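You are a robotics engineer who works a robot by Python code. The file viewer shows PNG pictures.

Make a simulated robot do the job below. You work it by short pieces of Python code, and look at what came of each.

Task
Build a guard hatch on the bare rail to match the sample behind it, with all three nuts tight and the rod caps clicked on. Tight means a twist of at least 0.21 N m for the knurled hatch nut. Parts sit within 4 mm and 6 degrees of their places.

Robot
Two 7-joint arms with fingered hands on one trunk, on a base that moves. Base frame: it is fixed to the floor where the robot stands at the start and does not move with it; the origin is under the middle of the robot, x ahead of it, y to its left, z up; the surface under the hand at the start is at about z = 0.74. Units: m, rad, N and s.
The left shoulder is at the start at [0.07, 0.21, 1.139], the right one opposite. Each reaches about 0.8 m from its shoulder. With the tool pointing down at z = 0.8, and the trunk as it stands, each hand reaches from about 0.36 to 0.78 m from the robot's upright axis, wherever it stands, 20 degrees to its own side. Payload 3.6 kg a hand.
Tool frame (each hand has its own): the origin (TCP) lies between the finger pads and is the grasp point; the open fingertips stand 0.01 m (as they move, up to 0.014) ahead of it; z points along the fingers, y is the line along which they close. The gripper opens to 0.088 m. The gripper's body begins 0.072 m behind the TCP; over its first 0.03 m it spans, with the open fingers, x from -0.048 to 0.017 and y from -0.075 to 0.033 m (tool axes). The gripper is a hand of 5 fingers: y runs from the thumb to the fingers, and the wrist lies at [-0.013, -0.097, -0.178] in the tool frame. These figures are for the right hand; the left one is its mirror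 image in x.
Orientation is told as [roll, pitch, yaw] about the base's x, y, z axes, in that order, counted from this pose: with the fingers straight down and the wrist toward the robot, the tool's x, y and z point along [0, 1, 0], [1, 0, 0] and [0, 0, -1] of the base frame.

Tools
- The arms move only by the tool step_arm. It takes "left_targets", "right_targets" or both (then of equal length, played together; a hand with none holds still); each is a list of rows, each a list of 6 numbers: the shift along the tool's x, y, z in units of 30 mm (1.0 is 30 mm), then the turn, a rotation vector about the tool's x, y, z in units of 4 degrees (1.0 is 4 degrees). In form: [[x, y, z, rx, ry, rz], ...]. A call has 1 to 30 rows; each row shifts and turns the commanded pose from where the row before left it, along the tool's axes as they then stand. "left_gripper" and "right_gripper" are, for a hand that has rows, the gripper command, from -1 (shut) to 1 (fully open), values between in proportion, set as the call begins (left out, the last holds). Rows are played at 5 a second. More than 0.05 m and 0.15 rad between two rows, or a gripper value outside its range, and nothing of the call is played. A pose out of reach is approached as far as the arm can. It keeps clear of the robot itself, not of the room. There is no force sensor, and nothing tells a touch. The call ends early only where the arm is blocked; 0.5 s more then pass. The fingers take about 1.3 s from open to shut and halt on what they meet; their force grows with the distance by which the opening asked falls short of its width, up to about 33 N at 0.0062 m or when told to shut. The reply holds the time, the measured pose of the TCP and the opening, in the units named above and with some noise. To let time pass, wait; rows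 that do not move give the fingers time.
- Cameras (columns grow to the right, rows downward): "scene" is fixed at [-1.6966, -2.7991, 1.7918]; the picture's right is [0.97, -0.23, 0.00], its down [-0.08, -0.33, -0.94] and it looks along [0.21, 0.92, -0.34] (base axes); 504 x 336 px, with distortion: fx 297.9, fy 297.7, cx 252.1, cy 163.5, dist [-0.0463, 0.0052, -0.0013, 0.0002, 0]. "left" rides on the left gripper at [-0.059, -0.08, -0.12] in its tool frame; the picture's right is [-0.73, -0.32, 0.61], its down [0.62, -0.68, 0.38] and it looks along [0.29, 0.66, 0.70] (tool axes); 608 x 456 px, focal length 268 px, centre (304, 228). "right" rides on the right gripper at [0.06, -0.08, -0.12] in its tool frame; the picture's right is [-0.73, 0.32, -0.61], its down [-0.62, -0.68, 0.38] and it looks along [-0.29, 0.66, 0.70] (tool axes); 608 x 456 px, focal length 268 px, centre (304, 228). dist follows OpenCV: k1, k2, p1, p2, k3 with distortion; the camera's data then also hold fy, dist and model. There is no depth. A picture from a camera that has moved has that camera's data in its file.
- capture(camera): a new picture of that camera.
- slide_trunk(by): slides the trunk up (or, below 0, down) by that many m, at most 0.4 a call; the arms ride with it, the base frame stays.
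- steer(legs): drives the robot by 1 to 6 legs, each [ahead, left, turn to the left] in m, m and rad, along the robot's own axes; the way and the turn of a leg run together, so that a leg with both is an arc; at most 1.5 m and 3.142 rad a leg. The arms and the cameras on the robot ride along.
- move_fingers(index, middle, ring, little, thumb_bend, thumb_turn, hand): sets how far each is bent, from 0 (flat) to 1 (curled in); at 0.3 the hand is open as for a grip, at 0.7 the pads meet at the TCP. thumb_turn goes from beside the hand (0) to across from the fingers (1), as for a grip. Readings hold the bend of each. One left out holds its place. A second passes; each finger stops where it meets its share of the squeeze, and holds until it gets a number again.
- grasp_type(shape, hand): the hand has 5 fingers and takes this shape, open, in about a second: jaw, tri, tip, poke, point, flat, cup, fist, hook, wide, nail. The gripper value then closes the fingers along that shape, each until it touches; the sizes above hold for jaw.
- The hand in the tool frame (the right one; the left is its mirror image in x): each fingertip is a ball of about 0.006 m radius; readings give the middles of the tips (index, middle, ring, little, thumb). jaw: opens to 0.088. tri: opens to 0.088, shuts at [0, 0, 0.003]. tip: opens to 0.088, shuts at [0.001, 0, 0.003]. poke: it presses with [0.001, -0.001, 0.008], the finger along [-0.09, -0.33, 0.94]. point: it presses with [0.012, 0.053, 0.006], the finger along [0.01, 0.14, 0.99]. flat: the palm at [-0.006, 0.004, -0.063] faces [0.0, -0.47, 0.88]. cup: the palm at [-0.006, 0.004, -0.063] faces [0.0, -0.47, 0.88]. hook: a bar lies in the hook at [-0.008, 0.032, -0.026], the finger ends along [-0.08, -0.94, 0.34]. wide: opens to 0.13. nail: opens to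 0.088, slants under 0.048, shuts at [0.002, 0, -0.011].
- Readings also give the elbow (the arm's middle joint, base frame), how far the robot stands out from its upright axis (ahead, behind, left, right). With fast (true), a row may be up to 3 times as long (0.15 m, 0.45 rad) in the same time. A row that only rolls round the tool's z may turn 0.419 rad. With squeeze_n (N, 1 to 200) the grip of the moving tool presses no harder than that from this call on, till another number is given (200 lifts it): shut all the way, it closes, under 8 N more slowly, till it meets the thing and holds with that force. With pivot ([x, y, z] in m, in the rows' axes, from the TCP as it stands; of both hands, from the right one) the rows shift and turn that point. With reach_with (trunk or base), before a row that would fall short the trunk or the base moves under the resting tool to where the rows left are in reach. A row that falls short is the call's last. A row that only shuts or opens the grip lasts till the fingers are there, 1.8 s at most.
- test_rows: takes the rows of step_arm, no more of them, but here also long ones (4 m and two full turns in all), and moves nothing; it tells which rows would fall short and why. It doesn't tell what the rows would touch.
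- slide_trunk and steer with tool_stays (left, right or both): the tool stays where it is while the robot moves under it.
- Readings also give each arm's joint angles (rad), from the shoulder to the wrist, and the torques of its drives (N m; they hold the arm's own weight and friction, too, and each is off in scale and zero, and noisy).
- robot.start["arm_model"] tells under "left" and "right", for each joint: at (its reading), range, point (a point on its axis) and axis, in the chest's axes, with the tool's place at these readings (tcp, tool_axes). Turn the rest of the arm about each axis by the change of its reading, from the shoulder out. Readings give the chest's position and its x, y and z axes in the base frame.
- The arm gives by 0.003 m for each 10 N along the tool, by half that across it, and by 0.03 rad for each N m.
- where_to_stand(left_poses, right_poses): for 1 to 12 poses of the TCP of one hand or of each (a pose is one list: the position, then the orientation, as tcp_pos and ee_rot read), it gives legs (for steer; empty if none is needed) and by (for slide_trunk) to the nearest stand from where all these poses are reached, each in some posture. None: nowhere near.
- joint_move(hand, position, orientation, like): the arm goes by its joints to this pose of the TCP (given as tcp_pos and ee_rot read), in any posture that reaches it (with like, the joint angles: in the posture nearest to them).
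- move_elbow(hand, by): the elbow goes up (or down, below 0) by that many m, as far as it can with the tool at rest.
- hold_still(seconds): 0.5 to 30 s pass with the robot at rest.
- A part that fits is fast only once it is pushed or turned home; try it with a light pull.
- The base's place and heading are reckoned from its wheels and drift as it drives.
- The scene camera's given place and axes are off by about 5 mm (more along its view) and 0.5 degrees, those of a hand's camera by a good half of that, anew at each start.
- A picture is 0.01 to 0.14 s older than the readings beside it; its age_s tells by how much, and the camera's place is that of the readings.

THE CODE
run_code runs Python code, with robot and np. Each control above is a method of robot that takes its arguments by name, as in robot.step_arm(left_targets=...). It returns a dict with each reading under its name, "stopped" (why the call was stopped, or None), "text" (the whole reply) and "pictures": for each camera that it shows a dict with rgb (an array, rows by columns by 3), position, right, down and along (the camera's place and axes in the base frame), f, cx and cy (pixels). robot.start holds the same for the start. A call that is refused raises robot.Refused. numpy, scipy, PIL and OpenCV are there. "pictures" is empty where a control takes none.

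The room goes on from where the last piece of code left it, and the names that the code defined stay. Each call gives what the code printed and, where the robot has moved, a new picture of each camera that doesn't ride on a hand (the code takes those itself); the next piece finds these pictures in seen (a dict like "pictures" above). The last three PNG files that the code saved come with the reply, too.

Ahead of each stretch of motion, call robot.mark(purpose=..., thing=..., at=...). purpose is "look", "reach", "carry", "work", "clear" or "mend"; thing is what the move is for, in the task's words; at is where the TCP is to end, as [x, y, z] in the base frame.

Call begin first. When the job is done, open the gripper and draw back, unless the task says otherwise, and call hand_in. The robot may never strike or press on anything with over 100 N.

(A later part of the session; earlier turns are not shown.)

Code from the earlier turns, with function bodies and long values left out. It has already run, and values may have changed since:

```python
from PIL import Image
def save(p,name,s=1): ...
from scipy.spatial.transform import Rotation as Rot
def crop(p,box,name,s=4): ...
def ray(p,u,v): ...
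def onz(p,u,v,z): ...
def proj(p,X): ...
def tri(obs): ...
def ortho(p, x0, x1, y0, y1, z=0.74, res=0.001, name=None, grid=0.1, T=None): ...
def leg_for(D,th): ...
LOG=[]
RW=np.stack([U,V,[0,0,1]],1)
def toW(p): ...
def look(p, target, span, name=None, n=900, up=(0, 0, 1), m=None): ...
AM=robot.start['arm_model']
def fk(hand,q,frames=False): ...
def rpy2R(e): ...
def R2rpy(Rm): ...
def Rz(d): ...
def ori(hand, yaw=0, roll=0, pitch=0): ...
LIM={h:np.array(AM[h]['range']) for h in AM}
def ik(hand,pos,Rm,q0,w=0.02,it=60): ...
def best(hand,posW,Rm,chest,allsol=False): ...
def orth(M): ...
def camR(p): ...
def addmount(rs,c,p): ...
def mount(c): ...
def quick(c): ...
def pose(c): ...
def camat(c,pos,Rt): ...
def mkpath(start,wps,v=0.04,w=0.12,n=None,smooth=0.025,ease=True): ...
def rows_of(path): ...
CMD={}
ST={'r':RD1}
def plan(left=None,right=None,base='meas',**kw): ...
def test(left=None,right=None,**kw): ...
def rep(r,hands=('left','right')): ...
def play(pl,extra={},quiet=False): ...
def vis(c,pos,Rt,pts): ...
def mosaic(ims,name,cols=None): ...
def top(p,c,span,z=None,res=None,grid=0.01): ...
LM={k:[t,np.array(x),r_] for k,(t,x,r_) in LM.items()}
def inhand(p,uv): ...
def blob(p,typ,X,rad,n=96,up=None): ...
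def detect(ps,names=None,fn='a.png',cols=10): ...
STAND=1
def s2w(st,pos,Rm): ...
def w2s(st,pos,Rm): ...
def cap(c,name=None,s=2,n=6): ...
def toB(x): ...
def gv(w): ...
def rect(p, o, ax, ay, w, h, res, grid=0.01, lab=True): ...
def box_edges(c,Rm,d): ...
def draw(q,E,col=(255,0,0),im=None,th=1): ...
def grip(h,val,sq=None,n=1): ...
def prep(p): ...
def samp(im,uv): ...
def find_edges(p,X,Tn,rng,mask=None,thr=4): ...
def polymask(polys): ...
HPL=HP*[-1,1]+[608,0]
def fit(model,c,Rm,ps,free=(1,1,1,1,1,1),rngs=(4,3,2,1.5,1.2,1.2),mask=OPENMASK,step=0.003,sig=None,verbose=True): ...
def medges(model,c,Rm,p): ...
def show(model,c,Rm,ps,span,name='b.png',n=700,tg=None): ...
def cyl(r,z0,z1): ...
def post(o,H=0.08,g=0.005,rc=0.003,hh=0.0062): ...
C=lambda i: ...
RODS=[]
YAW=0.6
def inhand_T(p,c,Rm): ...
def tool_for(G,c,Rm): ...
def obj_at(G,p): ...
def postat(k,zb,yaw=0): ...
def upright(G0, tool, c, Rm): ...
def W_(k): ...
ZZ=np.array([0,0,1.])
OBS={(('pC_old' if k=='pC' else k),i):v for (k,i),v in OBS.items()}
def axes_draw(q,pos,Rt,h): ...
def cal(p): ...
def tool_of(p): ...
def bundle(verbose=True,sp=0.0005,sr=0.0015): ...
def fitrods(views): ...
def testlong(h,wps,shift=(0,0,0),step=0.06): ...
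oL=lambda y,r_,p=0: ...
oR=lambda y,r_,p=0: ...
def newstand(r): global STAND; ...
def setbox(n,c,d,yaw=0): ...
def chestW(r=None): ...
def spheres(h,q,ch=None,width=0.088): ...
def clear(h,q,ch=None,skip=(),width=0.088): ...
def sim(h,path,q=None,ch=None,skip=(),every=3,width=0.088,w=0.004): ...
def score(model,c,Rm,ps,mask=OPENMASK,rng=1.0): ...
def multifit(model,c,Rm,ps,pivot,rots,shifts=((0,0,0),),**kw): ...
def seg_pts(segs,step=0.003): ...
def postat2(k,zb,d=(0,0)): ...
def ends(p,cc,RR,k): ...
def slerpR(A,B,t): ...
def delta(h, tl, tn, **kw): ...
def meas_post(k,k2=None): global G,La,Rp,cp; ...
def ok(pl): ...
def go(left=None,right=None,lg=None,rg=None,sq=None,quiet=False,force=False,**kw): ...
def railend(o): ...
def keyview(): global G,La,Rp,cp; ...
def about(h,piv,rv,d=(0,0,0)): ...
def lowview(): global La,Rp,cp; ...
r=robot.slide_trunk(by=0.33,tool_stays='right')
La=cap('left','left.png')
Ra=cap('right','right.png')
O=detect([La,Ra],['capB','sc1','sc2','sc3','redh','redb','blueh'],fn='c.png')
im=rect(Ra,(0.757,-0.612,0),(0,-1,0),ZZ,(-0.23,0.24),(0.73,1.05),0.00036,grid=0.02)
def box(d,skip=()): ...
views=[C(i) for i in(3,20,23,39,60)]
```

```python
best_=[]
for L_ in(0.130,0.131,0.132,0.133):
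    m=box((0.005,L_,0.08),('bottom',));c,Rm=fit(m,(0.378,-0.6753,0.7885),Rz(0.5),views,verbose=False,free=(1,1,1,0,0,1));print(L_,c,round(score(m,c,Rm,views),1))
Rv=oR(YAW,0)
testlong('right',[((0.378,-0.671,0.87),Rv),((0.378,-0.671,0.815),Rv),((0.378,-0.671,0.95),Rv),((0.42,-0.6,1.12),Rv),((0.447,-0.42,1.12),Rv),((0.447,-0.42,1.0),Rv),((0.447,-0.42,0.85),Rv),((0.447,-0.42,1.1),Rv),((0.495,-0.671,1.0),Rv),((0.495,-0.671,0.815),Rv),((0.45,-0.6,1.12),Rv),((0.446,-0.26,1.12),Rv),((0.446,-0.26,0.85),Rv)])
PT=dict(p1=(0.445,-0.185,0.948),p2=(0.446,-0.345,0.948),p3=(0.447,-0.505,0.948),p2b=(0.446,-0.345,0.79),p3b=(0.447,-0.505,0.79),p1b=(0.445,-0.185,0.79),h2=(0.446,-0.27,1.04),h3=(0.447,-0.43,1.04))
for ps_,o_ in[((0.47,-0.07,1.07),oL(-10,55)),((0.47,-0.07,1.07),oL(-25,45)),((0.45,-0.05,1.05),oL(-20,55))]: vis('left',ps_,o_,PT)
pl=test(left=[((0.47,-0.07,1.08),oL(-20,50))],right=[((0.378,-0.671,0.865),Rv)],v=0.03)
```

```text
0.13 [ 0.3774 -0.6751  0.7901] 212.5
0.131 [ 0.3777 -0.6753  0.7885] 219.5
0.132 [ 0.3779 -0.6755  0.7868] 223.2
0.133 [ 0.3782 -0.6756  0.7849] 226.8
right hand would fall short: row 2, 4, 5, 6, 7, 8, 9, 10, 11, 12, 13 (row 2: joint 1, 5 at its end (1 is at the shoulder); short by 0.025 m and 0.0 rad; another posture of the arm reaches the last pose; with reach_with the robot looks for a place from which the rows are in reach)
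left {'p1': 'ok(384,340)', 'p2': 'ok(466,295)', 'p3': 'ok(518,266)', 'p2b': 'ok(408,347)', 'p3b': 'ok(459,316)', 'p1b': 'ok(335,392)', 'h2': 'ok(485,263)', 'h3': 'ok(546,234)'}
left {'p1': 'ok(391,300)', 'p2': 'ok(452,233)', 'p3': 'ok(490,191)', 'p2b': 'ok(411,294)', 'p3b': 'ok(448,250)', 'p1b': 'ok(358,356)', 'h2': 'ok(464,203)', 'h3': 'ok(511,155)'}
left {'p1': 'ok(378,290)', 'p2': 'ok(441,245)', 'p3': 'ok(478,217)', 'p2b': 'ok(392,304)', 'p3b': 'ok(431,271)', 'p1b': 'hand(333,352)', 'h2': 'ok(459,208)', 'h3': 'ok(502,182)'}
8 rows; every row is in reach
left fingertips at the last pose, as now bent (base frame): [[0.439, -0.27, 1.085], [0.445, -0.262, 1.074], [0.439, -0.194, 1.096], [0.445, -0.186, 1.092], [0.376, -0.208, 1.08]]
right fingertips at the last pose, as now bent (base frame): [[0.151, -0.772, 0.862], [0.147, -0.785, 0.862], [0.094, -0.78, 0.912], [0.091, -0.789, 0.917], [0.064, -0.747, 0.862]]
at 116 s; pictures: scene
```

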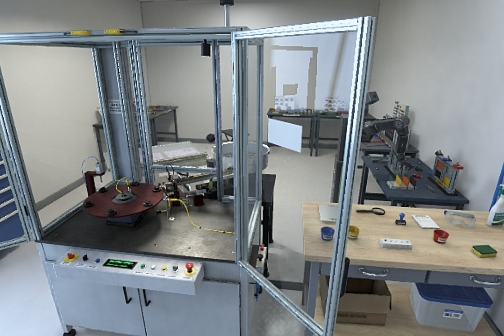

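```python
def swivel(h,q,sgn,n=60,ch=None,step=0.08,show_=True,lim=True):
    cp_,cR=ch or chestW();q=np.array(q,float);p0,R0_=fk(h,q);lo,hi=LIM[h].T;prev=None;out=[]
    for i in range(n):
        p,Rt,pts,axs=fk(h,q,True);J=np.vstack([np.cross(axs,p-pts).T,0.2*axs.T]);nv=np.linalg.svd(J)[2][-1]
        if prev is None:
            dz=(fk(h,q+1e-3*nv,True)[2][3]-pts[3])[2];nv*=np.sign(dz)*sgn
        elif nv@prev<0: nv=-nv
        prev=nv;q=q+step*nv
        for k in range(2):
            p,Rt,pts,axs=fk(h,q,True);J=np.vstack([np.cross(axs,p-pts).T,0.2*axs.T]);q=q+np.linalg.pinv(J)@np.r_[p0-p,0.2*Rot.from_matrix(R0_@Rt.T).as_rotvec()]
        mg=np.minimum(q-lo,hi-q).min();out.append((q.copy(),cR@pts[3]+cp_,mg))
        if show_ and i%4==3: print(q.round(2),(cR@pts[3]+cp_).round(2),round(mg,2))
        if lim and mg<-0.05: break
    return out
sw=swivel('right',ST['r']['right_joint angles'],-1,n=70)
ch=chestW()[0]
for X in[(0.378,-0.671,0.815),(0.319,-0.671,0.815),(0.447,-0.42,1.05),(0.446,-0.26,1.05),(0.446,-0.26,0.85),(0.65,-0.71,0.76)]: print(X,best('right',X,Rv,ch,True)[:2])
```

```text
[-0.84  2.17 -0.19  2.19  2.41  0.46 -0.13] [ 0.24 -0.83  1.32] 0.31
[-0.8   2.06 -0.15  2.19  2.57  0.38 -0.36] [ 0.22 -0.84  1.31] 0.3
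[-0.77  1.96 -0.13  2.19  2.75  0.34 -0.6 ] [ 0.2  -0.85  1.29] 0.12
[-0.74  1.89 -0.11  2.19  2.94  0.32 -0.84] [ 0.18 -0.86  1.28] -0.07
(0.378, -0.671, 0.815) [(np.float64(0.31), array([-0.55,  0.72,  0.05,  2.2 ,  0.37, -0.95,  0.45]), array([ 0.  , -0.77,  1.02])), (np.float64(0.31), array([-0.54,  0.96, -0.09,  2.2 ,  0.3 , -0.87,  0.74]), array([ 0.03, -0.82,  1.07]))]
(0.319, -0.671, 0.815) [(np.float64(0.2), array([-0.75,  0.44,  0.25,  2.32,  0.41, -0.95,  0.14]), array([-0.07, -0.71,  1.01])), (np.float64(0.2), array([-0.77,  0.5 ,  0.23,  2.32,  0.39, -0.92,  0.21]), array([-0.07, -0.72,  1.02]))]
(0.447, -0.42, 1.05) [(np.float64(0.16), array([ 2.08,  0.51, -2.08,  2.34,  1.06, -1.25,  1.94]), array([ 0.35, -0.7 ,  1.36])), (np.float64(0.16), array([ 2.08,  0.51, -2.08,  2.34,  1.06, -1.25,  1.94]), array([ 0.35, -0.7 ,  1.36]))]
(0.446, -0.26, 1.05) [(np.float64(0.21), array([ 2.11, -0.06, -2.01,  1.93,  1.3 , -1.21,  2.06]), array([ 0.37, -0.52,  1.38])), (np.float64(0.21), array([ 2.11, -0.06, -2.01,  1.93,  1.3 , -1.21,  2.06]), array([ 0.37, -0.52,  1.38]))]
(0.446, -0.26, 0.85) [(np.float64(0.03), array([ 1.36, -0.04, -2.05,  1.7 ,  0.65, -1.38,  2.04]), array([ 0.39, -0.53,  1.16])), (np.float64(0.01), array([ 0.03, -0.34, -0.71,  1.7 , -0.62, -1.4 ,  0.6 ]), array([ 0.13, -0.45,  0.95]))]
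(0.65, -0.71, 0.76) [(np.float64(0.87), array([ 0.85,  0.7 , -1.25,  0.9 ,  1.01, -0.49,  0.35]), array([ 0.3 , -0.75,  1.07])), (np.float64(0.81), array([ 0.71,  0.63, -0.87,  0.9 ,  0.86, -0.6 ,  0.19]), array([ 0.28, -0.73,  1.05]))]
at 116 s; pictures: none, as the robot has not moved
```

```python
import warnings;warnings.filterwarnings('ignore')
Z0={h:fk(h,np.zeros(7),True) for h in AM}
PSI=np.radians(np.arange(-180,180,4))
def aik(h,pos,Rm,ch):
    # all solutions over the swivel angle; ch=chest position (W), chest axes = W axes. returns q[branch,psi,7], margin, elbow
    p0,Rt0,pts,axs=Z0[h];sg=1 if h=='left' else -1
    S,E,Wc=pts[1],pts[3],pts[5];wt=Rt0.T@(Wc-p0);w=np.array(pos,float)-ch+Rm@wt-S;d=np.linalg.norm(w)
    a=E-S;b=Wc-E;a[1]=0;b[1]=0;la,lb=np.linalg.norm(a),np.linalg.norm(b);cs=(d*d-la*la-lb*lb)/(2*la*lb)
    if abs(cs)>1: return None
    g0=np.arccos(a@b/la/lb);q4=np.arccos(cs)+g0
    R4=Rot.from_rotvec([0,-q4,0]).as_matrix();w0=a+R4@b;n0=w0/np.linalg.norm(w0);e0=a-(a@n0)*n0;e0/=np.linalg.norm(e0);F0=np.stack([n0,e0,np.cross(n0,e0)],1)
    n=w/d;dn=np.array([0,0,-1.])+n[2]*n;dn/=np.linalg.norm(dn);sd=np.cross(n,dn)*sg
    e=np.cos(PSI)[:,None]*dn+np.sin(PSI)[:,None]*sd;F=np.stack([np.tile(n,(len(PSI),1)),e,np.cross(n,e)],2);R3=F@F0.T
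    e1=Rot.from_matrix(R3).as_euler('YXZ');Rw=np.transpose(R3@R4,(0,2,1))@(Rm@Rt0.T);e2=Rot.from_matrix(Rw).as_euler('ZYZ')
    wrap=lambda x:(x+np.pi)%(2*np.pi)-np.pi;Q=[]
    for A_ in(e1,np.c_[e1[:,0]+np.pi,np.pi-e1[:,1],e1[:,2]+np.pi]):
        for B_ in(e2,np.c_[e2[:,0]+np.pi,-e2[:,1],e2[:,2]+np.pi]):
            Q.append(wrap(np.c_[-A_[:,0],sg*A_[:,1],sg*A_[:,2],np.full(len(PSI),q4),sg*B_[:,0],-B_[:,1],sg*B_[:,2]]))
    Q=np.array(Q);lo,hi=LIM[h].T;return Q,np.minimum(Q-lo,hi-Q).min(2),R3@a+S+ch,w+S+ch
def info(h,pos,Rm,ch,br=(0,1,2,3),mgmin=0.08):
    o=aik(h,pos,Rm,ch)
    if o is None: return 'too far/near'
    Q,M,E,Wc=o;s=''
    for b in br:
        g=np.where(M[b]>mgmin)[0]
        if len(g): j=M[b].argmax();s+=' b%d psi %d..%d best %d m%.2f'%(b,np.degrees(PSI[g[0]]),np.degrees(PSI[g[-1]]),np.degrees(PSI[j]),M[b,j])
    return s or 'none %.2f'%M.max()
o=aik('right',pose('right')[0],pose('right')[1],ch);j=np.linalg.norm(o[0]-np.array(ST['r']['right_joint angles']),axis=2);b,k=np.unravel_index(j.argmin(),j.shape);print(b,np.degrees(PSI[k]),o[0][b,k])
XS=[(0.378,-0.671,0.815),(0.319,-0.671,0.815),(0.495,-0.671,0.815),(0.447,-0.55,1.11),(0.447,-0.42,1.04),(0.447,-0.42,0.85),(0.446,-0.34,1.11),(0.446,-0.26,1.04),(0.446,-0.26,0.85),(0.65,-0.71,0.76)]
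for c_ in[(0.029,-0.362,1.232),(0.029,-0.362,1.35),(0.029,-0.26,1.30),(-0.02,-0.26,1.30)]:
    print(c_)
    for X in XS: print('  ',X,info('right',X,Rv,np.array(c_)))
```

```text
3 160.0 [-0.8801  2.2954 -0.2298  2.1806  2.2841  0.5441  0.0859]
(0.029, -0.362, 1.232)
   (0.378, -0.671, 0.815)  b0 psi 0..124 best 40 m0.31 b1 psi 8..64 best 52 m0.11
   (0.319, -0.671, 0.815)  b0 psi 4..128 best 20 m0.20 b1 psi 4..59 best 24 m0.19
   (0.495, -0.671, 0.815)  b0 psi -128..124 best 92 m0.64 b1 psi -128..108 best 72 m0.20
   (0.447, -0.55, 1.11) none 0.07
   (0.447, -0.42, 1.04)  b0 psi 116..148 best 119 m0.18 b1 psi 116..148 best 119 m0.18
   (0.447, -0.42, 0.85)  b0 psi -24..128 best 119 m0.20 b1 psi 100..128 best 119 m0.20
   (0.446, -0.34, 1.11)  b0 psi -180..176 best 140 m0.37 b1 psi -180..176 best 140 m0.37
   (0.446, -0.26, 1.04)  b0 psi 124..160 best 136 m0.29 b1 psi 124..160 best 136 m0.29
   (0.446, -0.26, 0.85)  b0 psi 108..132 best 119 m0.22 b1 psi 108..132 best 119 m0.22
   (0.65, -0.71, 0.76)  b0 psi -132..140 best 76 m0.86 b1 psi -132..140 best 119 m0.50
(0.029, -0.362, 1.35)
   (0.378, -0.671, 0.815)  b0 psi -112..144 best 59 m0.72 b1 psi -12..144 best 12 m0.14
   (0.319, -0.671, 0.815)  b0 psi 0..152 best 96 m0.62 b1 psi 0..152 best 16 m0.24 b2 psi 108..108 best 108 m0.15
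   (0.495, -0.671, 0.815)  b0 psi -124..140 best 108 m0.90 b1 psi 48..56 best 48 m0.09
   (0.447, -0.55, 1.11) none 0.07
   (0.447, -0.42, 1.04)  b0 psi 112..136 best 124 m0.22 b1 psi 112..136 best 124 m0.22
   (0.447, -0.42, 0.85)  b0 psi -28..119 best -4 m0.38 b1 psi -20..-12 best -20 m0.11
   (0.446, -0.34, 1.11)  b0 psi 119..164 best 136 m0.31 b1 psi 119..164 best 136 m0.31
   (0.446, -0.26, 1.04)  b0 psi 116..140 best 128 m0.22 b1 psi 116..140 best 128 m0.22
   (0.446, -0.26, 0.85)  b0 psi -16..119 best 100 m0.24 b1 psi -16..119 best 104 m0.24
   (0.65, -0.71, 0.76) too far/near
(0.029, -0.26, 1.3)
   (0.378, -0.671, 0.815)  b0 psi -116..140 best 112 m0.72 b1 psi -116..140 best 32 m0.39
   (0.319, -0.671, 0.815)  b0 psi 4..148 best 136 m0.62 b1 psi 4..148 best 40 m0.43
   (0.495, -0.671, 0.815)  b0 psi -124..140 best 108 m1.04 b1 psi -124..116 best 96 m0.41
   (0.447, -0.55, 1.11)  b0 psi 80..92 best 84 m0.11 b1 psi 80..92 best 84 m0.11 b2 psi 96..144 best 96 m0.11 b3 psi 96..144 best 96 m0.11
   (0.447, -0.42, 1.04)  b0 psi 96..119 best 100 m0.10 b1 psi 96..119 best 100 m0.10 b2 psi 124..128 best 128 m0.10 b3 psi 124..128 best 128 m0.10
   (0.447, -0.42, 0.85)  b0 psi -24..124 best 108 m0.34
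   (0.446, -0.34, 1.11)  b0 psi 112..144 best 116 m0.14 b1 psi 112..144 best 116 m0.14
   (0.446, -0.26, 1.04)  b0 psi 116..152 best 132 m0.29 b1 psi 116..152 best 132 m0.29
   (0.446, -0.26, 0.85)  b0 psi -24..124 best -16 m0.23 b1 psi -24..124 best -16 m0.20
   (0.65, -0.71, 0.76) too far/near
(-0.02, -0.26, 1.3)
   (0.378, -0.671, 0.815)  b0 psi -119..140 best 84 m0.83 b1 psi -119..140 best 28 m0.33
   (0.319, -0.671, 0.815)  b0 psi -8..144 best 116 m0.70 b1 psi -8..144 best 32 m0.39
   (0.495, -0.671, 0.815)  b0 psi -128..140 best 108 m1.07 b1 psi -128..128 best 104 m0.53
   (0.447, -0.55, 1.11)  b0 psi 76..104 best 92 m0.29 b1 psi 76..104 best 92 m0.29 b2 psi 100..144 best 104 m0.29 b3 psi 100..144 best 104 m0.29
   (0.447, -0.42, 1.04)  b0 psi 88..124 best 108 m0.28 b1 psi 88..124 best 108 m0.28 b2 psi 128..128 best 128 m0.09 b3 psi 128..128 best 128 m0.09
   (0.447, -0.42, 0.85)  b0 psi -24..128 best 108 m0.45
   (0.446, -0.34, 1.11)  b0 psi 104..140 best 124 m0.31 b1 psi 104..140 best 124 m0.31
   (0.446, -0.26, 1.04)  b0 psi 108..148 best 128 m0.32 b1 psi 108..148 best 128 m0.32
   (0.446, -0.26, 0.85)  b0 psi -20..128 best 112 m0.32 b1 psi -20..128 best 116 m0.24
   (0.65, -0.71, 0.76) too far/near
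at 116 s; pictures: none, as the robot has not moved
```

```python
setbox('rack',(0.408,-0.675,0.785),(0.21,0.134,0.09))
def qsel(h,pos,Rm,psi,b=0,ch_=None):
    Q,M,E,Wc=aik(h,pos,Rm,chestW()[0] if ch_ is None else np.array(ch_));k=np.abs(np.degrees(PSI)-psi).argmin();return Q[b,k]
def jsim(h,q1,q0=None,n=20):
    q0=np.array(ST['r'][h+'_joint angles']) if q0 is None else q0;cp_,cR=chestW();P_=[];w=[]
    for t in np.linspace(0,1,n+1):
        q=q0+(q1-q0)*t;P_.append(cR@fk(h,q)[0]+cp_);w.append(clear(h,q)[0])
    P_=np.array(P_);print(q1.round(2),'tcp range',P_.min(0).round(3),P_.max(0).round(3),min(w))
for X in[(0.378,-0.671,0.90),(0.378,-0.671,0.95)]:
    for psi in(60,80,100,116):
        jsim('right',qsel('right',X,Rv,psi))
```

```text
[-0.55  0.78  0.23  2.42  0.53 -1.2   0.46] tcp range [ 0.338 -0.672  0.895] [ 0.417 -0.574  0.906] (0.042, 'post3', 'fing')
[-0.66  1.09  0.18  2.42  0.49 -1.03  0.78] tcp range [ 0.324 -0.672  0.889] [ 0.417 -0.578  0.901] (0.047, 'rack', 'fing')
[-0.87  1.41  0.24  2.42  0.39 -0.89  1.15] tcp range [ 0.31  -0.672  0.882] [ 0.417 -0.575  0.9  ] (0.034, 'rack', 'fing')
[ 2.76  1.47  2.78  2.42  0.25 -0.8   1.48] tcp range [-0.305 -0.672  0.8  ] [ 0.532 -0.429  1.608] (0.001, 'rack', 'fing')
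[-0.51  0.85  0.34  2.51  0.66 -1.34  0.5 ] tcp range [ 0.336 -0.672  0.896] [ 0.417 -0.561  0.95 ] (0.034, 'post3', 'fing')
[-0.72  1.15  0.39  2.51  0.65 -1.13  0.79] tcp range [ 0.326 -0.672  0.896] [ 0.417 -0.557  0.95 ] (0.036, 'post3', 'fing')
[-1.48  1.42  1.    2.51  0.57 -0.93  1.11] tcp range [ 0.31  -0.672  0.892] [ 0.417 -0.516  0.95 ] (0.021, 'post3', 'fing')
[-3.06  1.36  2.46  2.51  0.44 -0.8   1.42] tcp range [ 0.297 -0.672  0.882] [ 0.417 -0.445  0.95 ] (0.012, 'post3', 'fing')
at 116 s; pictures: none, as the robot has not moved
```

```python
ch2=ch+[0,0,0.13]
def jsim(h,q1,q0=None,n=20,ch_=None):
    q0=np.array(ST['r'][h+'_joint angles']) if q0 is None else q0;cp_,cR=chestW();cp_=cp_ if ch_ is None else np.array(ch_);P_=[];w=[]
    for t in np.linspace(0,1,n+1):
        q=q0+(q1-q0)*t;P_.append(cR@fk(h,q)[0]+cp_);w.append(clear(h,q,(cp_,cR))[0])
    P_=np.array(P_);print(q1.round(2),'tcp range',P_.min(0).round(3),P_.max(0).round(3),min(w))
for psi in(60,80,100,116): jsim('right',qsel('right',(0.378,-0.671,0.90),Rv,psi,ch_=ch2),ch_=ch2)
for X in[(0.378,-0.671,0.93),(0.44,-0.66,1.0),(0.5,-0.6,1.04),(0.5,-0.5,1.04),(0.447,-0.42,1.04),(0.5,-0.34,1.04),(0.446,-0.26,1.04),(0.446,-0.26,0.95),(0.446,-0.26,0.85)]: print(X,info('right',X,Rv,ch2,(0,)))
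print(info('left',(0.47,-0.07,1.08),oL(-20,50),ch2))
o=aik('left',pose('left')[0],pose('left')[1],ch);j=np.linalg.norm(o[0]-np.array(ST['r']['left_joint angles']),axis=2);b,k=np.unravel_index(j.argmin(),j.shape);print(b,np.degrees(PSI[k]),o[0][b,k])
testlong('left',[((0.47,-0.07,1.08),oL(-20,50))],(0,0,0.13))
```

```text
[-0.52  0.66 -0.02  2.06  0.32 -0.84  0.4 ] tcp range [ 0.36  -0.672  0.9  ] [ 0.417 -0.631  1.026] (0.063, 'rack', 'fing')
[-0.46  0.95 -0.25  2.06  0.2  -0.76  0.81] tcp range [ 0.337 -0.672  0.9  ] [ 0.417 -0.643  1.026] (0.064, 'rack', 'fing')
[-0.18  1.21 -0.69  2.06  0.04 -0.72  1.26] tcp range [ 0.312 -0.684  0.9  ] [ 0.417 -0.66   1.026] (0.061, 'rack', 'fing')
[ 0.54  1.32 -1.53  2.06 -0.1  -0.73  1.63] tcp range [ 0.282 -0.721  0.897] [ 0.417 -0.66   1.032] (0.053, 'rack', 'fing')
(0.378, -0.671, 0.93)  b0 psi -8..128 best 40 m0.36
(0.44, -0.66, 1.0)  b0 psi 36..116 best 68 m0.32
(0.5, -0.6, 1.04)  b0 psi 59..119 best 96 m0.38
(0.5, -0.5, 1.04)  b0 psi 80..128 best 112 m0.33
(0.447, -0.42, 1.04)  b0 psi 108..132 best 124 m0.21
(0.5, -0.34, 1.04)  b0 psi 104..144 best 124 m0.31
(0.446, -0.26, 1.04)  b0 psi 116..140 best 128 m0.21
(0.446, -0.26, 0.95)  b0 psi 100..132 best 116 m0.21
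(0.446, -0.26, 0.85)  b0 psi -16..119 best 100 m0.26
 b0 psi 52..108 best 88 m0.53 b1 psi 80..119 best 112 m0.56 b2 psi 140..172 best 152 m0.12 b3 psi 140..172 best 152 m0.12
2 92.0 [ 2.309   1.6548 -2.5034  2.3339  3.0915 -0.161  -0.2242]
left hand would fall short: row 1 (row 1: joint 3, 5 at its end (1 is at the shoulder); short by 0.198 m and 0.559 rad; another posture of the arm reaches the last pose; with reach_with the robot looks for a place from which the rows are in reach)
at 116 s; pictures: scene
```

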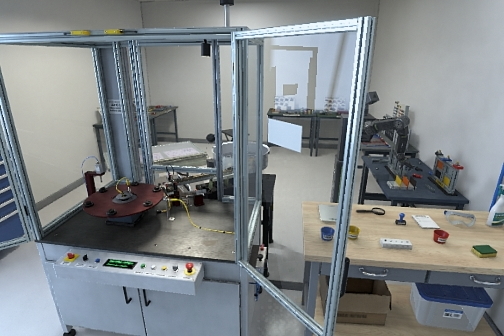

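```python
PL=(np.array([0.47,-0.06,1.08]),oL(-20,50))
qL=qsel('left',PL[0],PL[1],80,ch_=ch2);jsim('left',qL,ch_=ch2)
qR=qsel('right',(0.378,-0.671,0.89),Rv,88,ch_=ch2);jsim('right',qR,ch_=ch2)
def jmove(h,pos,Rm,like):
    ps_,Rs_=w2s(STAND,pos,Rm)
    r=robot.joint_move(hand=h,position=[float(x) for x in RW@ps_],orientation=[float(x) for x in R2rpy(RW@Rs_)],like=[float(x) for x in like]);CMD[h]=(np.array(pos,float),Rm);rep(r,(h,));print('elbow',RW.T@np.array(r[h+'_elbow']));return r
```

```text
[ 0.12  1.17 -0.31  1.62  2.17 -0.99 -0.27] tcp range [ 0.448 -0.182  1.079] [ 0.492 -0.06   1.3  ] (0.129, 'rod1', 'fing')
[-0.37  1.05 -0.42  2.03  0.12 -0.72  1.  ] tcp range [ 0.329 -0.673  0.89 ] [ 0.417 -0.654  1.026] (0.054, 'rack', 'fing')
at 116 s; pictures: none, as the robot has not moved
```

```python
robot.mark(purpose='reach',thing='yellow panel',at=toB((0.378,-0.671,0.815)))
r=robot.slide_trunk(by=0.13);CMD.clear();rep(r,())
jmove('left',PL[0],PL[1],qL)
jmove('right',(0.378,-0.671,0.89),Rv,qR)
La=cap('left','left.png');Ra=cap('right','right.png')
testlong('right',[((0.378,-0.671,0.815),Rv),((0.378,-0.671,0.93),Rv),((0.44,-0.66,1.0),Rv),((0.5,-0.6,1.04),Rv),((0.5,-0.46,1.04),Rv),((0.447,-0.42,1.04),Rv),((0.447,-0.42,0.85),Rv),((0.447,-0.42,1.06),Rv),((0.495,-0.671,1.04),Rv),((0.495,-0.671,0.815),Rv),((0.5,-0.6,1.04),Rv),((0.5,-0.3,1.04),Rv),((0.446,-0.26,1.04),Rv),((0.446,-0.26,0.85),Rv)])
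```

```text
t 118.4 stopped None chest [ 0.0296 -0.3622  1.3619]
left [ 0.4694 -0.0597  1.0802]  err mm [-0.6  0.3  0.2] deg [-0.1  -0.05 -0.12] w 0.0757 q [ 0.09  1.16 -0.26  1.62  2.16 -1.   -0.28] tq [ 5.9 10.8  4.4  1.   0.5  0.  -0.1]
t 122.0 stopped None chest [ 0.0293 -0.3614  1.3632]
elbow [0.1366 0.1269 1.2362]
right [ 0.3784 -0.6717  0.8903]  err mm [ 0.4 -0.7  0.3] deg [-0.01  0.19  0.07] w 0.0773 q [-0.39  1.02 -0.38  2.03  0.13 -0.73  0.95] tq [ 2.3  7.6  4.8  3.4 -0.4  0.   0.2]
t 124.7 stopped None chest [ 0.0285 -0.3618  1.3619]
elbow [ 0.0564 -0.8305  1.1949]
every row is in reach
at 125 s; pictures: scene, left.png, right.png
```

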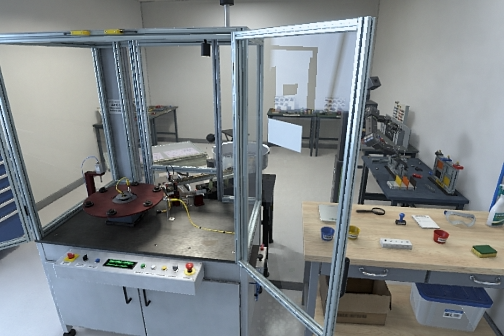

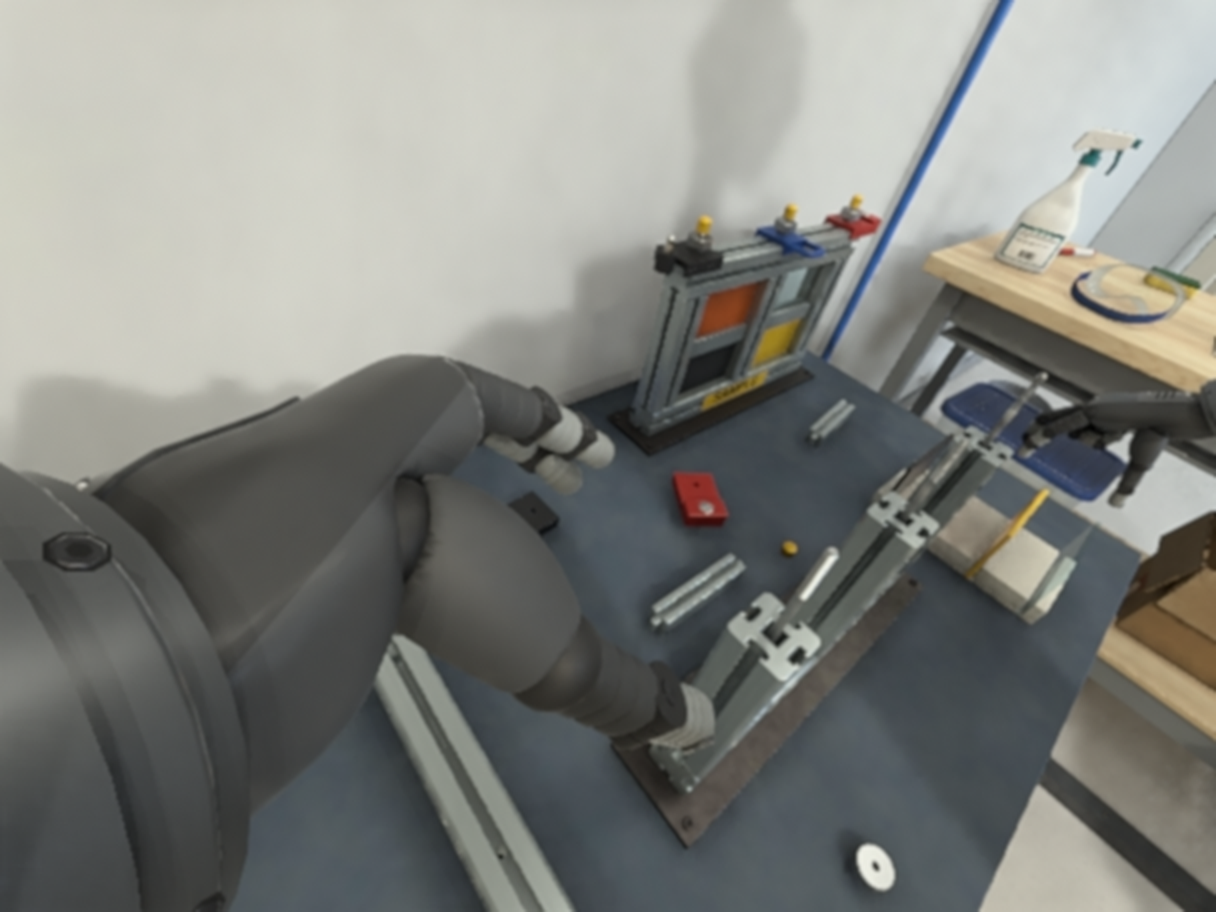

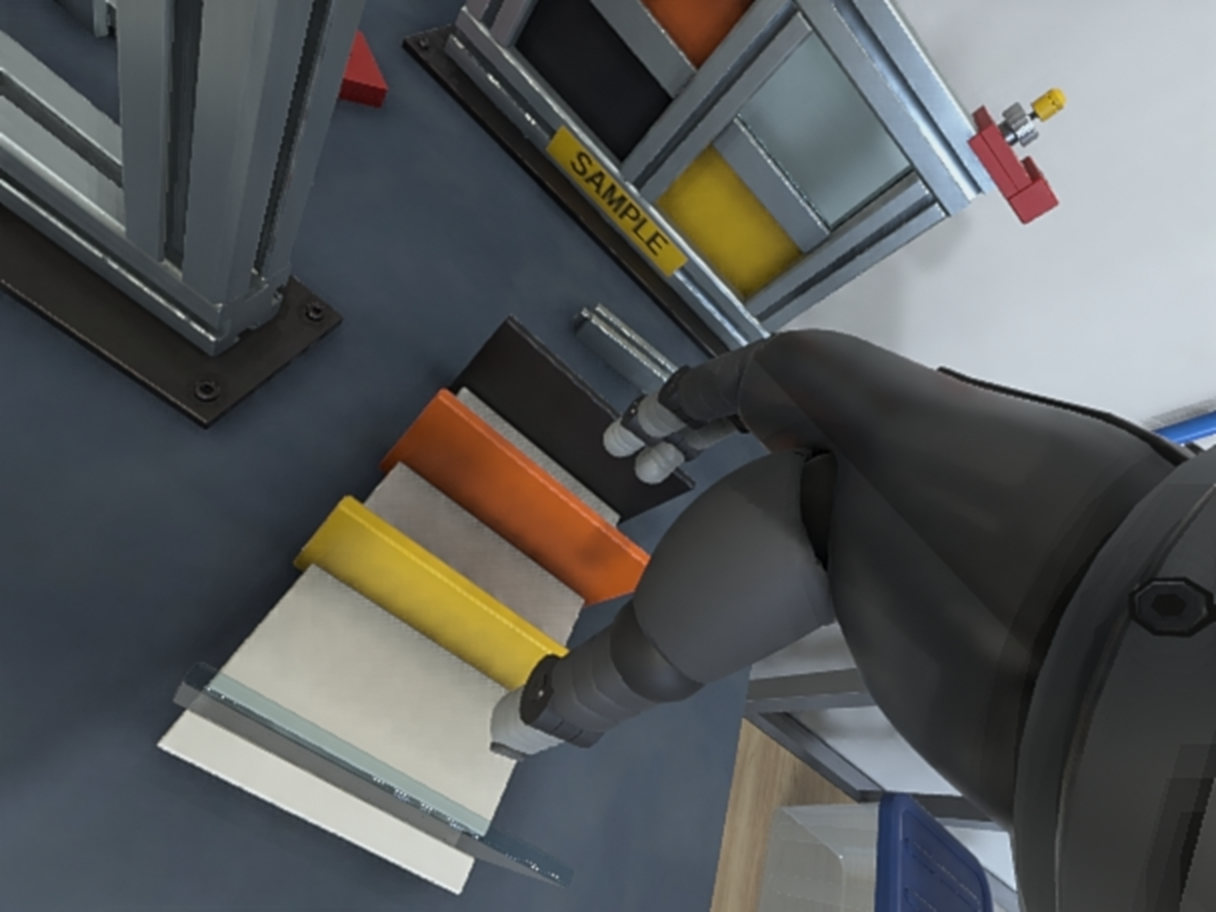

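```python
O=detect([La,Ra],['capB','sc1','sc2','sc3','redh','redb','blueh','nC'],fn='c.png')
for (k,i),uv in O.items(): print(k,i,np.round(proj(C(i),LM[k][1])-uv,2))
OBS.update(O);bundle(1);La=cal(La);Ra=cal(Ra)
views=[C(i) for i in(3,20,23,39,60)]+[Ra,La]
for L_ in(0.130,0.131,0.132,0.133,0.134,0.135):
    m=box((0.005,L_,0.08),('bottom',));c,Rm=fit(m,(0.378,-0.6753,0.7875),Rz(0.5),views,verbose=False,free=(1,1,1,0,0,1));print(L_,c,round(score(m,c,Rm,views),1))
mosaic([rect(Ra,(u_-0.0025,0,0),(0,-1,0),ZZ,(0.595,0.755),(0.73,0.84),0.00022) for u_ in(0.378,0.437)],'a.png',2)
mosaic([top(C(18),(RODS[2][0],RODS[2][1],0.9478),0.05,grid=0.005),top(C(20),(RODS[2][0],RODS[2][1],0.9485),0.05,grid=0.005),top(La,(RODS[0][0],RODS[0][1],0.9485),0.05,grid=0.005)],'b.png')
```

```text
capB 61 [-0.75  0.83]
sc1 61 [-0.44  0.91]
sc2 61 [-0.64  0.85]
sc3 61 [-0.21  0.76]
sc3 62 [-1.47  0.11]
redh 61 [-0.55  0.58]
redb 61 [-0.83  0.08]
redb 62 [22.84  3.31]
nC 61 [-1.04  0.92]
left [ 2.2 -3.  -2.4 -0.6  0.2  4.5] +- [0.9 1.  0.8 1.3 1.4 1.2]
right [ 0.4  2.4  4.1 -0.  -5.7 -2.1] +- [0.6 1.  0.8 1.  1.1 0.9]
stand 0 [-0.8 -5.3  0.   0.  -0.1  5.1]
stand 2 [-0.6 -0.6 -0.1  0.   0.2 -1.5]
stand 3 [ 1.9  0.7 -0.1 -0.   0.3  0.5]
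rms px 1.254597872049121 E std [0.2 0.2 0.5 1.1 1.  0.9]
bad [('redb', 62, array([19.6,  0.1]))]
0.13 [ 0.3774 -0.6742  0.7916] 279.3
0.131 [ 0.3776 -0.6745  0.7911] 277.5
0.132 [ 0.3778 -0.6749  0.7907] 269.3
0.133 [ 0.3782 -0.6749  0.7896] 260.9
0.134 [ 0.3784 -0.6752  0.7892] 244.8
0.135 [ 0.3774 -0.6767  0.7916] 246.1
at 125 s; pictures: c.png, a.png, b.png
```

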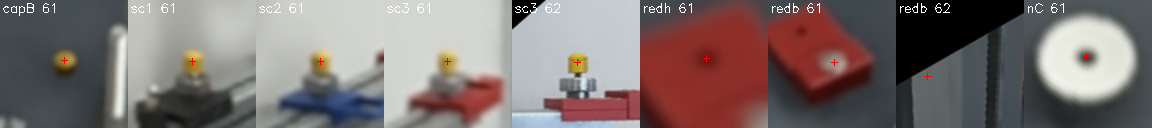

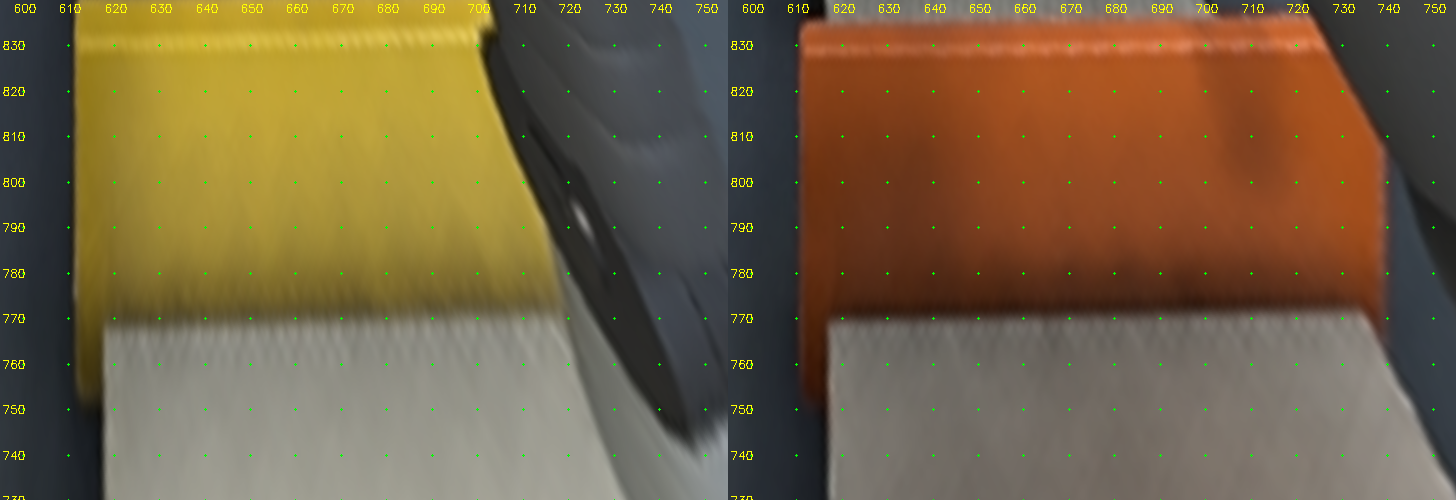

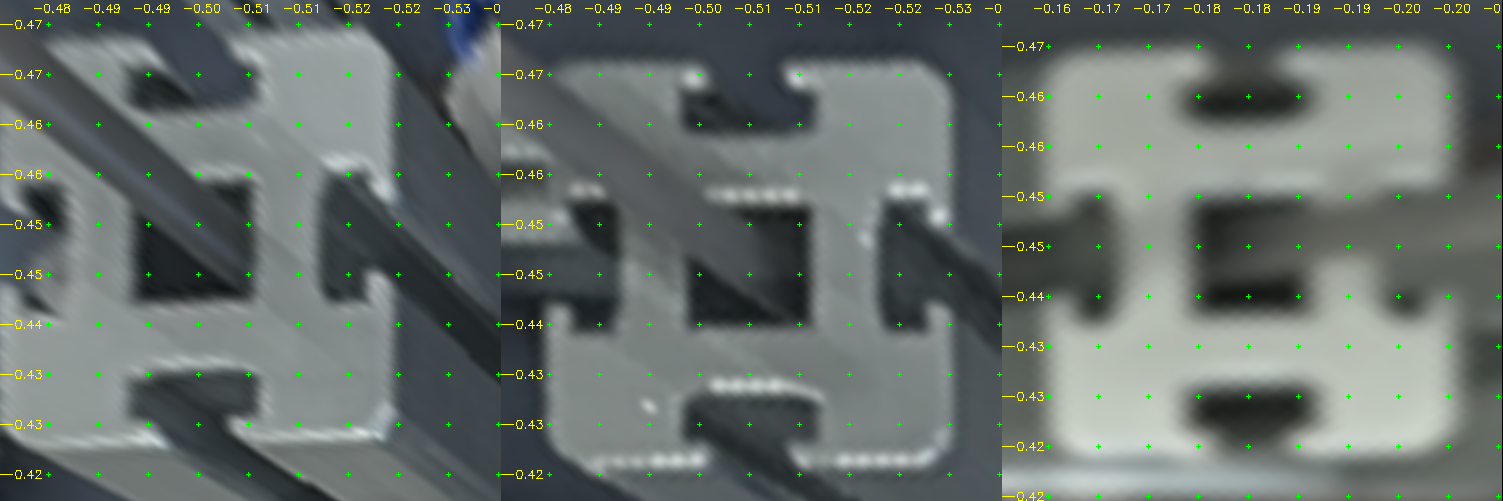

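```python
OBS.pop(('redb',62));OBS.pop(('sc3',62));LOG[62].pop('E');bundle(1);La=cal(La);Ra=cal(Ra)
PANEL=box((0.005,0.130,0.080));PANELT=box((0.005,0.130,0.080),('bottom',))
cy,Ry_=fit(PANELT,(0.378,-0.6748,0.790),Rz(0.5),[Ra],free=(1,1,0,0,0,1),sig=[.002]*3+[.01]*3)
go(right=[((cy[0],cy[1]+0.003,0.86),Rv,0.015),((cy[0],cy[1]+0.003,0.8155),Rv,0.012)],rg=gv(0.032),smooth=0)
Ra=cap('right');cy,Ry_=fit(PANELT,cy,Ry_,[Ra],free=(1,1,1,0,0,1),sig=[.002]*3+[.01]*3,mask=None);print(tool_of(Ra)[0],ST['r']['right_fingertips'])
show(PANELT,cy,Ry_,[Ra],0.24,n=900)
```

```text
left [ 2.3 -2.9 -2.4  0.4 -0.2  4.6] +- [0.9 1.  0.8 1.3 1.4 1.2]
right [ 0.7  2.9  3.7  1.1 -5.2 -2.1] +- [0.7 1.  0.8 1.  1.2 1. ]
stand 0 [-0.5 -4.8  0.  -0.  -0.1  4.5]
stand 2 [-0.5 -0.3 -0.1  0.   0.2 -1.7]
stand 3 [ 1.1  1.9 -0.1  0.1  0.3 -1.3]
rms px 0.09685191393060066 E std [0.2 0.2 0.3 0.9 0.8 0.7]
bad []
fit [ 0.3753 -0.6749  0.79  ] rpy [0.   0.   0.38] n [52] med px 0.13
right [ 0.3739 -0.6718  0.8144]  err mm [-1.3  0.1 -1.1] deg [-0.1   0.1   0.09] w 0.0325 q [-0.32  0.85 -0.47  1.76  0.02 -0.57  0.91] tq [ 2.7  7.2  4.1  3.2 -0.4  0.1  0.2]
t 126.8 stopped None chest [ 0.0284 -0.3617  1.3623]
fit [ 0.3755 -0.6751  0.7928] rpy [0.  0.  0.3] n [45] med px 0.16
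[ 0.3739 -0.6718  0.8144] [[0.0073, 0.0215, 0.0029], [-0.0078, 0.0219, 0.0029], [-0.0208, -0.0059, -0.0474], [-0.03, -0.007, -0.0519], [-0.0002, -0.023, 0.002]]
at 127 s; pictures: scene, b.png
```

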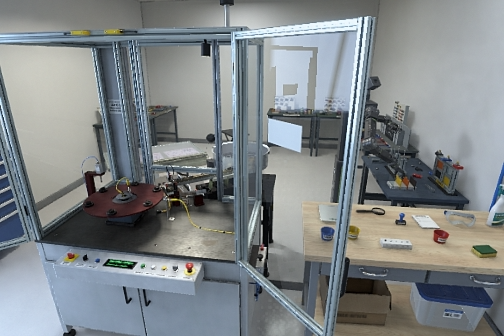

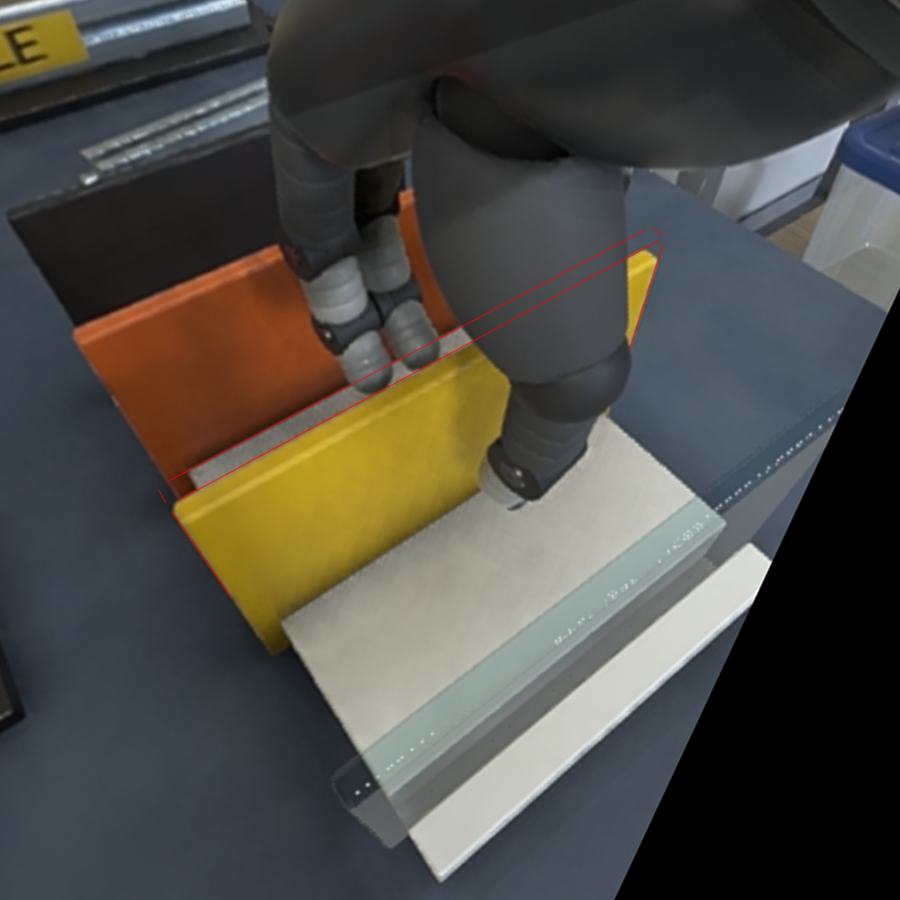

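```python
NOM=lambda p,uv,X:np.zeros(len(uv),bool)
# hand outline with the fingers (nearly) shut, right camera, pixels
cy,Ry_=multifit(PANELT,np.array([0.3765,-0.675,0.787]),Rz(0.4),[Ra],cy,[(0,0,0)],shifts=[(a,0,b_) for a in(-0.002,0,0.002) for b_ in(-0.003,0,0.003)],free=(1,1,1,0,0,1),rngs=(2,1.5,1.2),mask=NOM)
grip('right',-1,15)
Ra=cap('right','right.png')
cy,Ry_=fit(PANELT,cy,Ry_,[Ra],rngs=(3,2,1.5,1.2),mask=NOM,sig=[.003]*3+[.03]*3)
show(PANELT,cy,Ry_,[Ra],0.22,n=900)
```

```text
score 37.5 [ 0.3751 -0.6751  0.7862] [0.   0.   0.68]
score 33.5 [ 0.3755 -0.6751  0.7927] [0.   0.   0.27]
score 31.5 [ 0.376  -0.6751  0.7851] [0.   0.   0.77]
right [ 0.3742 -0.6713  0.8144]  err mm [-1.1  0.6 -1.1] deg [-0.08  0.04  0.13] w 0.0002 q [-0.32  0.85 -0.47  1.76  0.02 -0.57  0.91] tq [ 1.5  7.5  3.7  3.1 -0.3 -0.3  0.2]
t 129.2 stopped None chest [ 0.0287 -0.3616  1.3623]
[[0.0062, 0.0065, 0.0032], [-0.0075, 0.0047, 0.0038], [-0.0217, -0.0052, -0.0519], [-0.0291, -0.0058, -0.0562], [-0.0005, -0.0077, 0.0029]] [0.7, 0.7, 0.99, 1.0, 0.69, 1.0]
fit [ 0.3725 -0.6751  0.7902] rpy [0.   0.03 0.61] n [36] med px 0.08
at 129 s; pictures: scene, right.png, b.png
```

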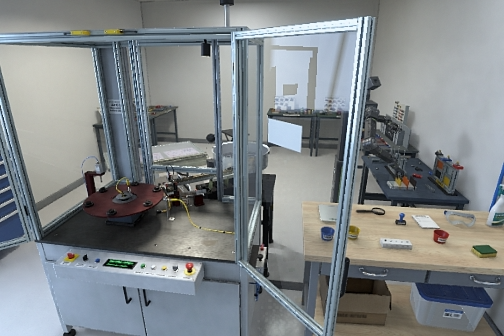

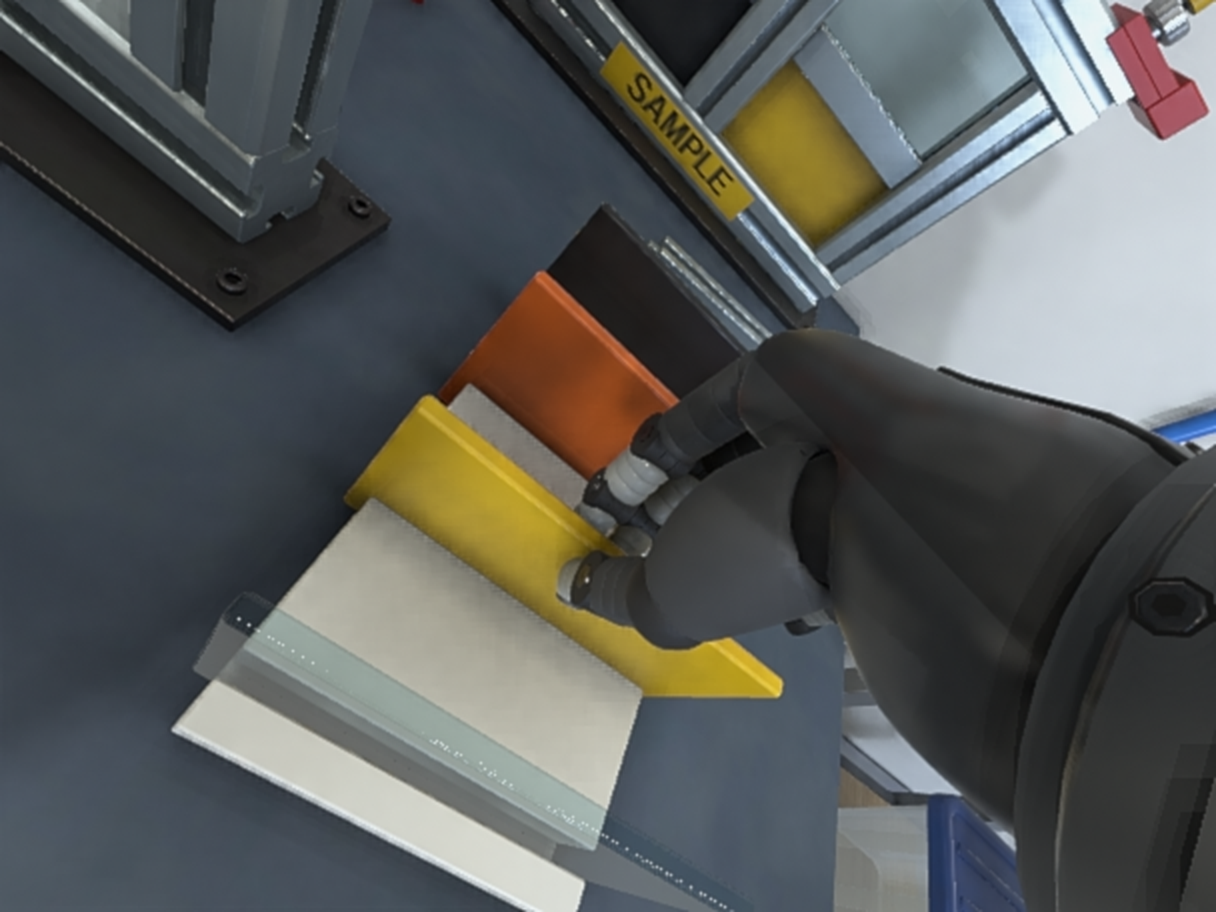

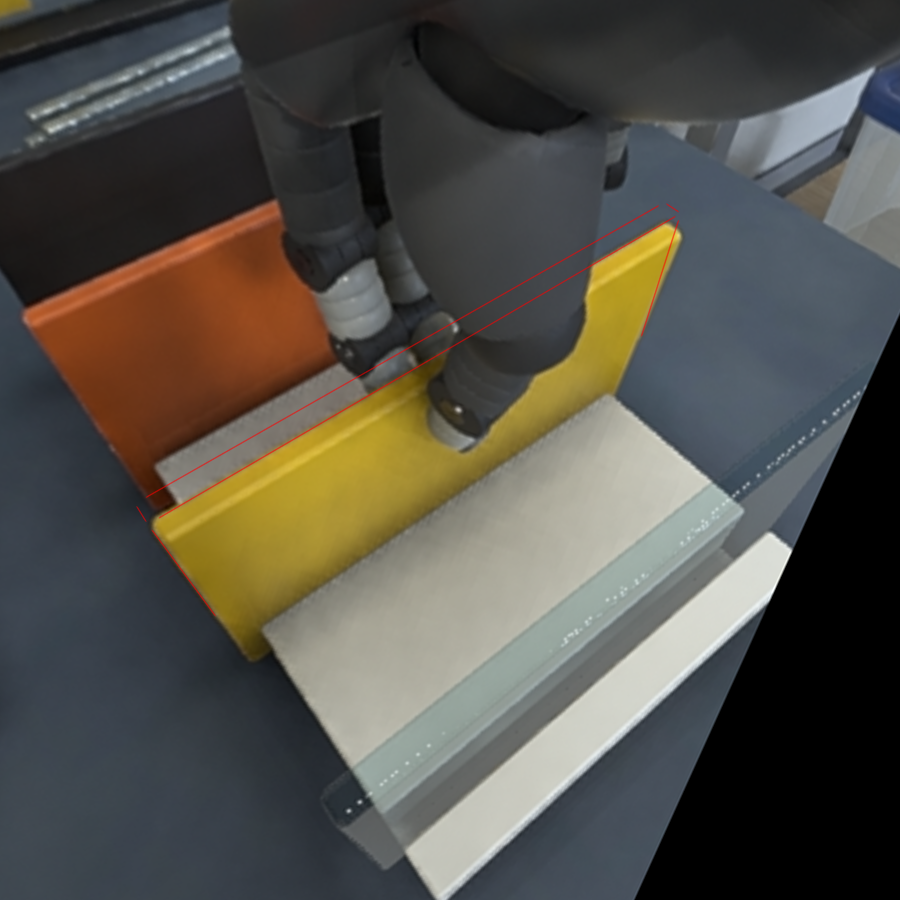

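```python
HC=np.array([(578,510),(590,475),(635,430),(660,410),(745,350),(775,333),(810,328),(860,338),(940,370),(1000,385),(1100,412),(1190,450),(1216,440),(1216,912),(1020,912),(1012,822),(930,765),(870,700),(832,625),(790,635),(740,635),(680,650),(640,635),(600,615),(560,600),(555,570),(600,550)])/2
HCL=HC*[-1,1]+[608,0]
RSHUT=polymask({'right':[HC],'left':[HPL]})
PANEL=box((0.005,0.130,0.080),('inner',))
BAY=[(RODS[0]+RODS[1])/2,(RODS[1]+RODS[2])/2]
p0,R0_=pose('right');G=inhand_T(Ra,np.array([0.3745,-0.6751,0.7865]),Rz(0.6))
def panat(b,zb,d=(0,0),Rm=None):
    Rm=Rz(YAW) if Rm is None else Rm
    return tool_for(G,np.array([BAY[b][0]+d[0],BAY[b][1]+d[1],zb])+Rm[:,2]*0.04,Rm)
hov=panat(1,0.965)
wp=[(p0+[0,0,0.035],R0_,0.01),(p0+[0,0,0.09],R0_),((0.49,-0.65,1.03),Rv),((0.505,-0.56,1.05),Rv),((0.5,hov[0][1]-0.005,1.05),Rv),((0.47,hov[0][1],1.045),Rv,0.02),hov+(0.015,)]
pl=plan(right=wp,v=0.03,smooth=0.015)
print(np.array([p for p,_ in pl['right']]).round(3))
robot.mark(purpose='carry',thing='yellow panel',at=toB(panat(1,0.782)[0]))
if ok(pl): play(pl)
Ra=cap('right','right.png');La=cap('left')
c,Rm=obj_at(G,Ra);print(c)
cp,Rp=multifit(PANEL,c,Rm,[Ra],tool_of(Ra)[0],[(0,b_,y_) for b_ in(-4,0,4) for y_ in(-4,0,4)],mask=RSHUT,rngs=(5,3,2,1.5,1.2))
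show(PANEL,cp,Rp,[Ra,La],0.26,n=800)
```

```text
[[ 0.374 -0.671  0.814]
 [ 0.374 -0.671  0.818]
 [ 0.374 -0.671  0.827]
 [ 0.374 -0.671  0.836]
 [ 0.374 -0.671  0.848]
 [ 0.374 -0.671  0.869]
 [ 0.376 -0.671  0.897]
 [ 0.39  -0.668  0.921]
 [ 0.409 -0.665  0.943]
 [ 0.429 -0.661  0.964]
 [ 0.449 -0.658  0.985]
 [ 0.468 -0.654  1.007]
 [ 0.486 -0.646  1.026]
 [ 0.494 -0.624  1.036]
 [ 0.499 -0.596  1.042]
 [ 0.503 -0.568  1.048]
 [ 0.504 -0.539  1.05 ]
 [ 0.503 -0.51   1.05 ]
 [ 0.502 -0.481  1.05 ]
 [ 0.501 -0.452  1.05 ]
 [ 0.495 -0.429  1.049]
 [ 0.479 -0.423  1.046]
 [ 0.463 -0.421  1.041]
 [ 0.451 -0.421  1.035]
 [ 0.446 -0.421  1.033]]
right [ 0.447  -0.4223  1.0346]  err mm [ 0.6 -1.3  1.7] deg [ 0.26 -0.09 -0.27] w 0.0 q [ 1.46  0.55 -2.02  2.22  0.52 -1.4   1.92] tq [11.8  1.3  5.8  1.6 -0.6 -0.4  0.2]
t 135.5 stopped None chest [ 0.0302 -0.3599  1.3635]
[ 0.4473 -0.426   1.0066]
score 69.4 [ 0.4416 -0.4265  1.0059] [ 1.74  4.8  -1.49]
score 68.4 [ 0.4416 -0.4265  1.0059] [ 1.74  4.8  -1.49]
score 68.4 [ 0.4416 -0.4266  1.0059] [ 1.73  4.8  -1.5 ]
at 135 s; pictures: scene, right.png, b.png
```

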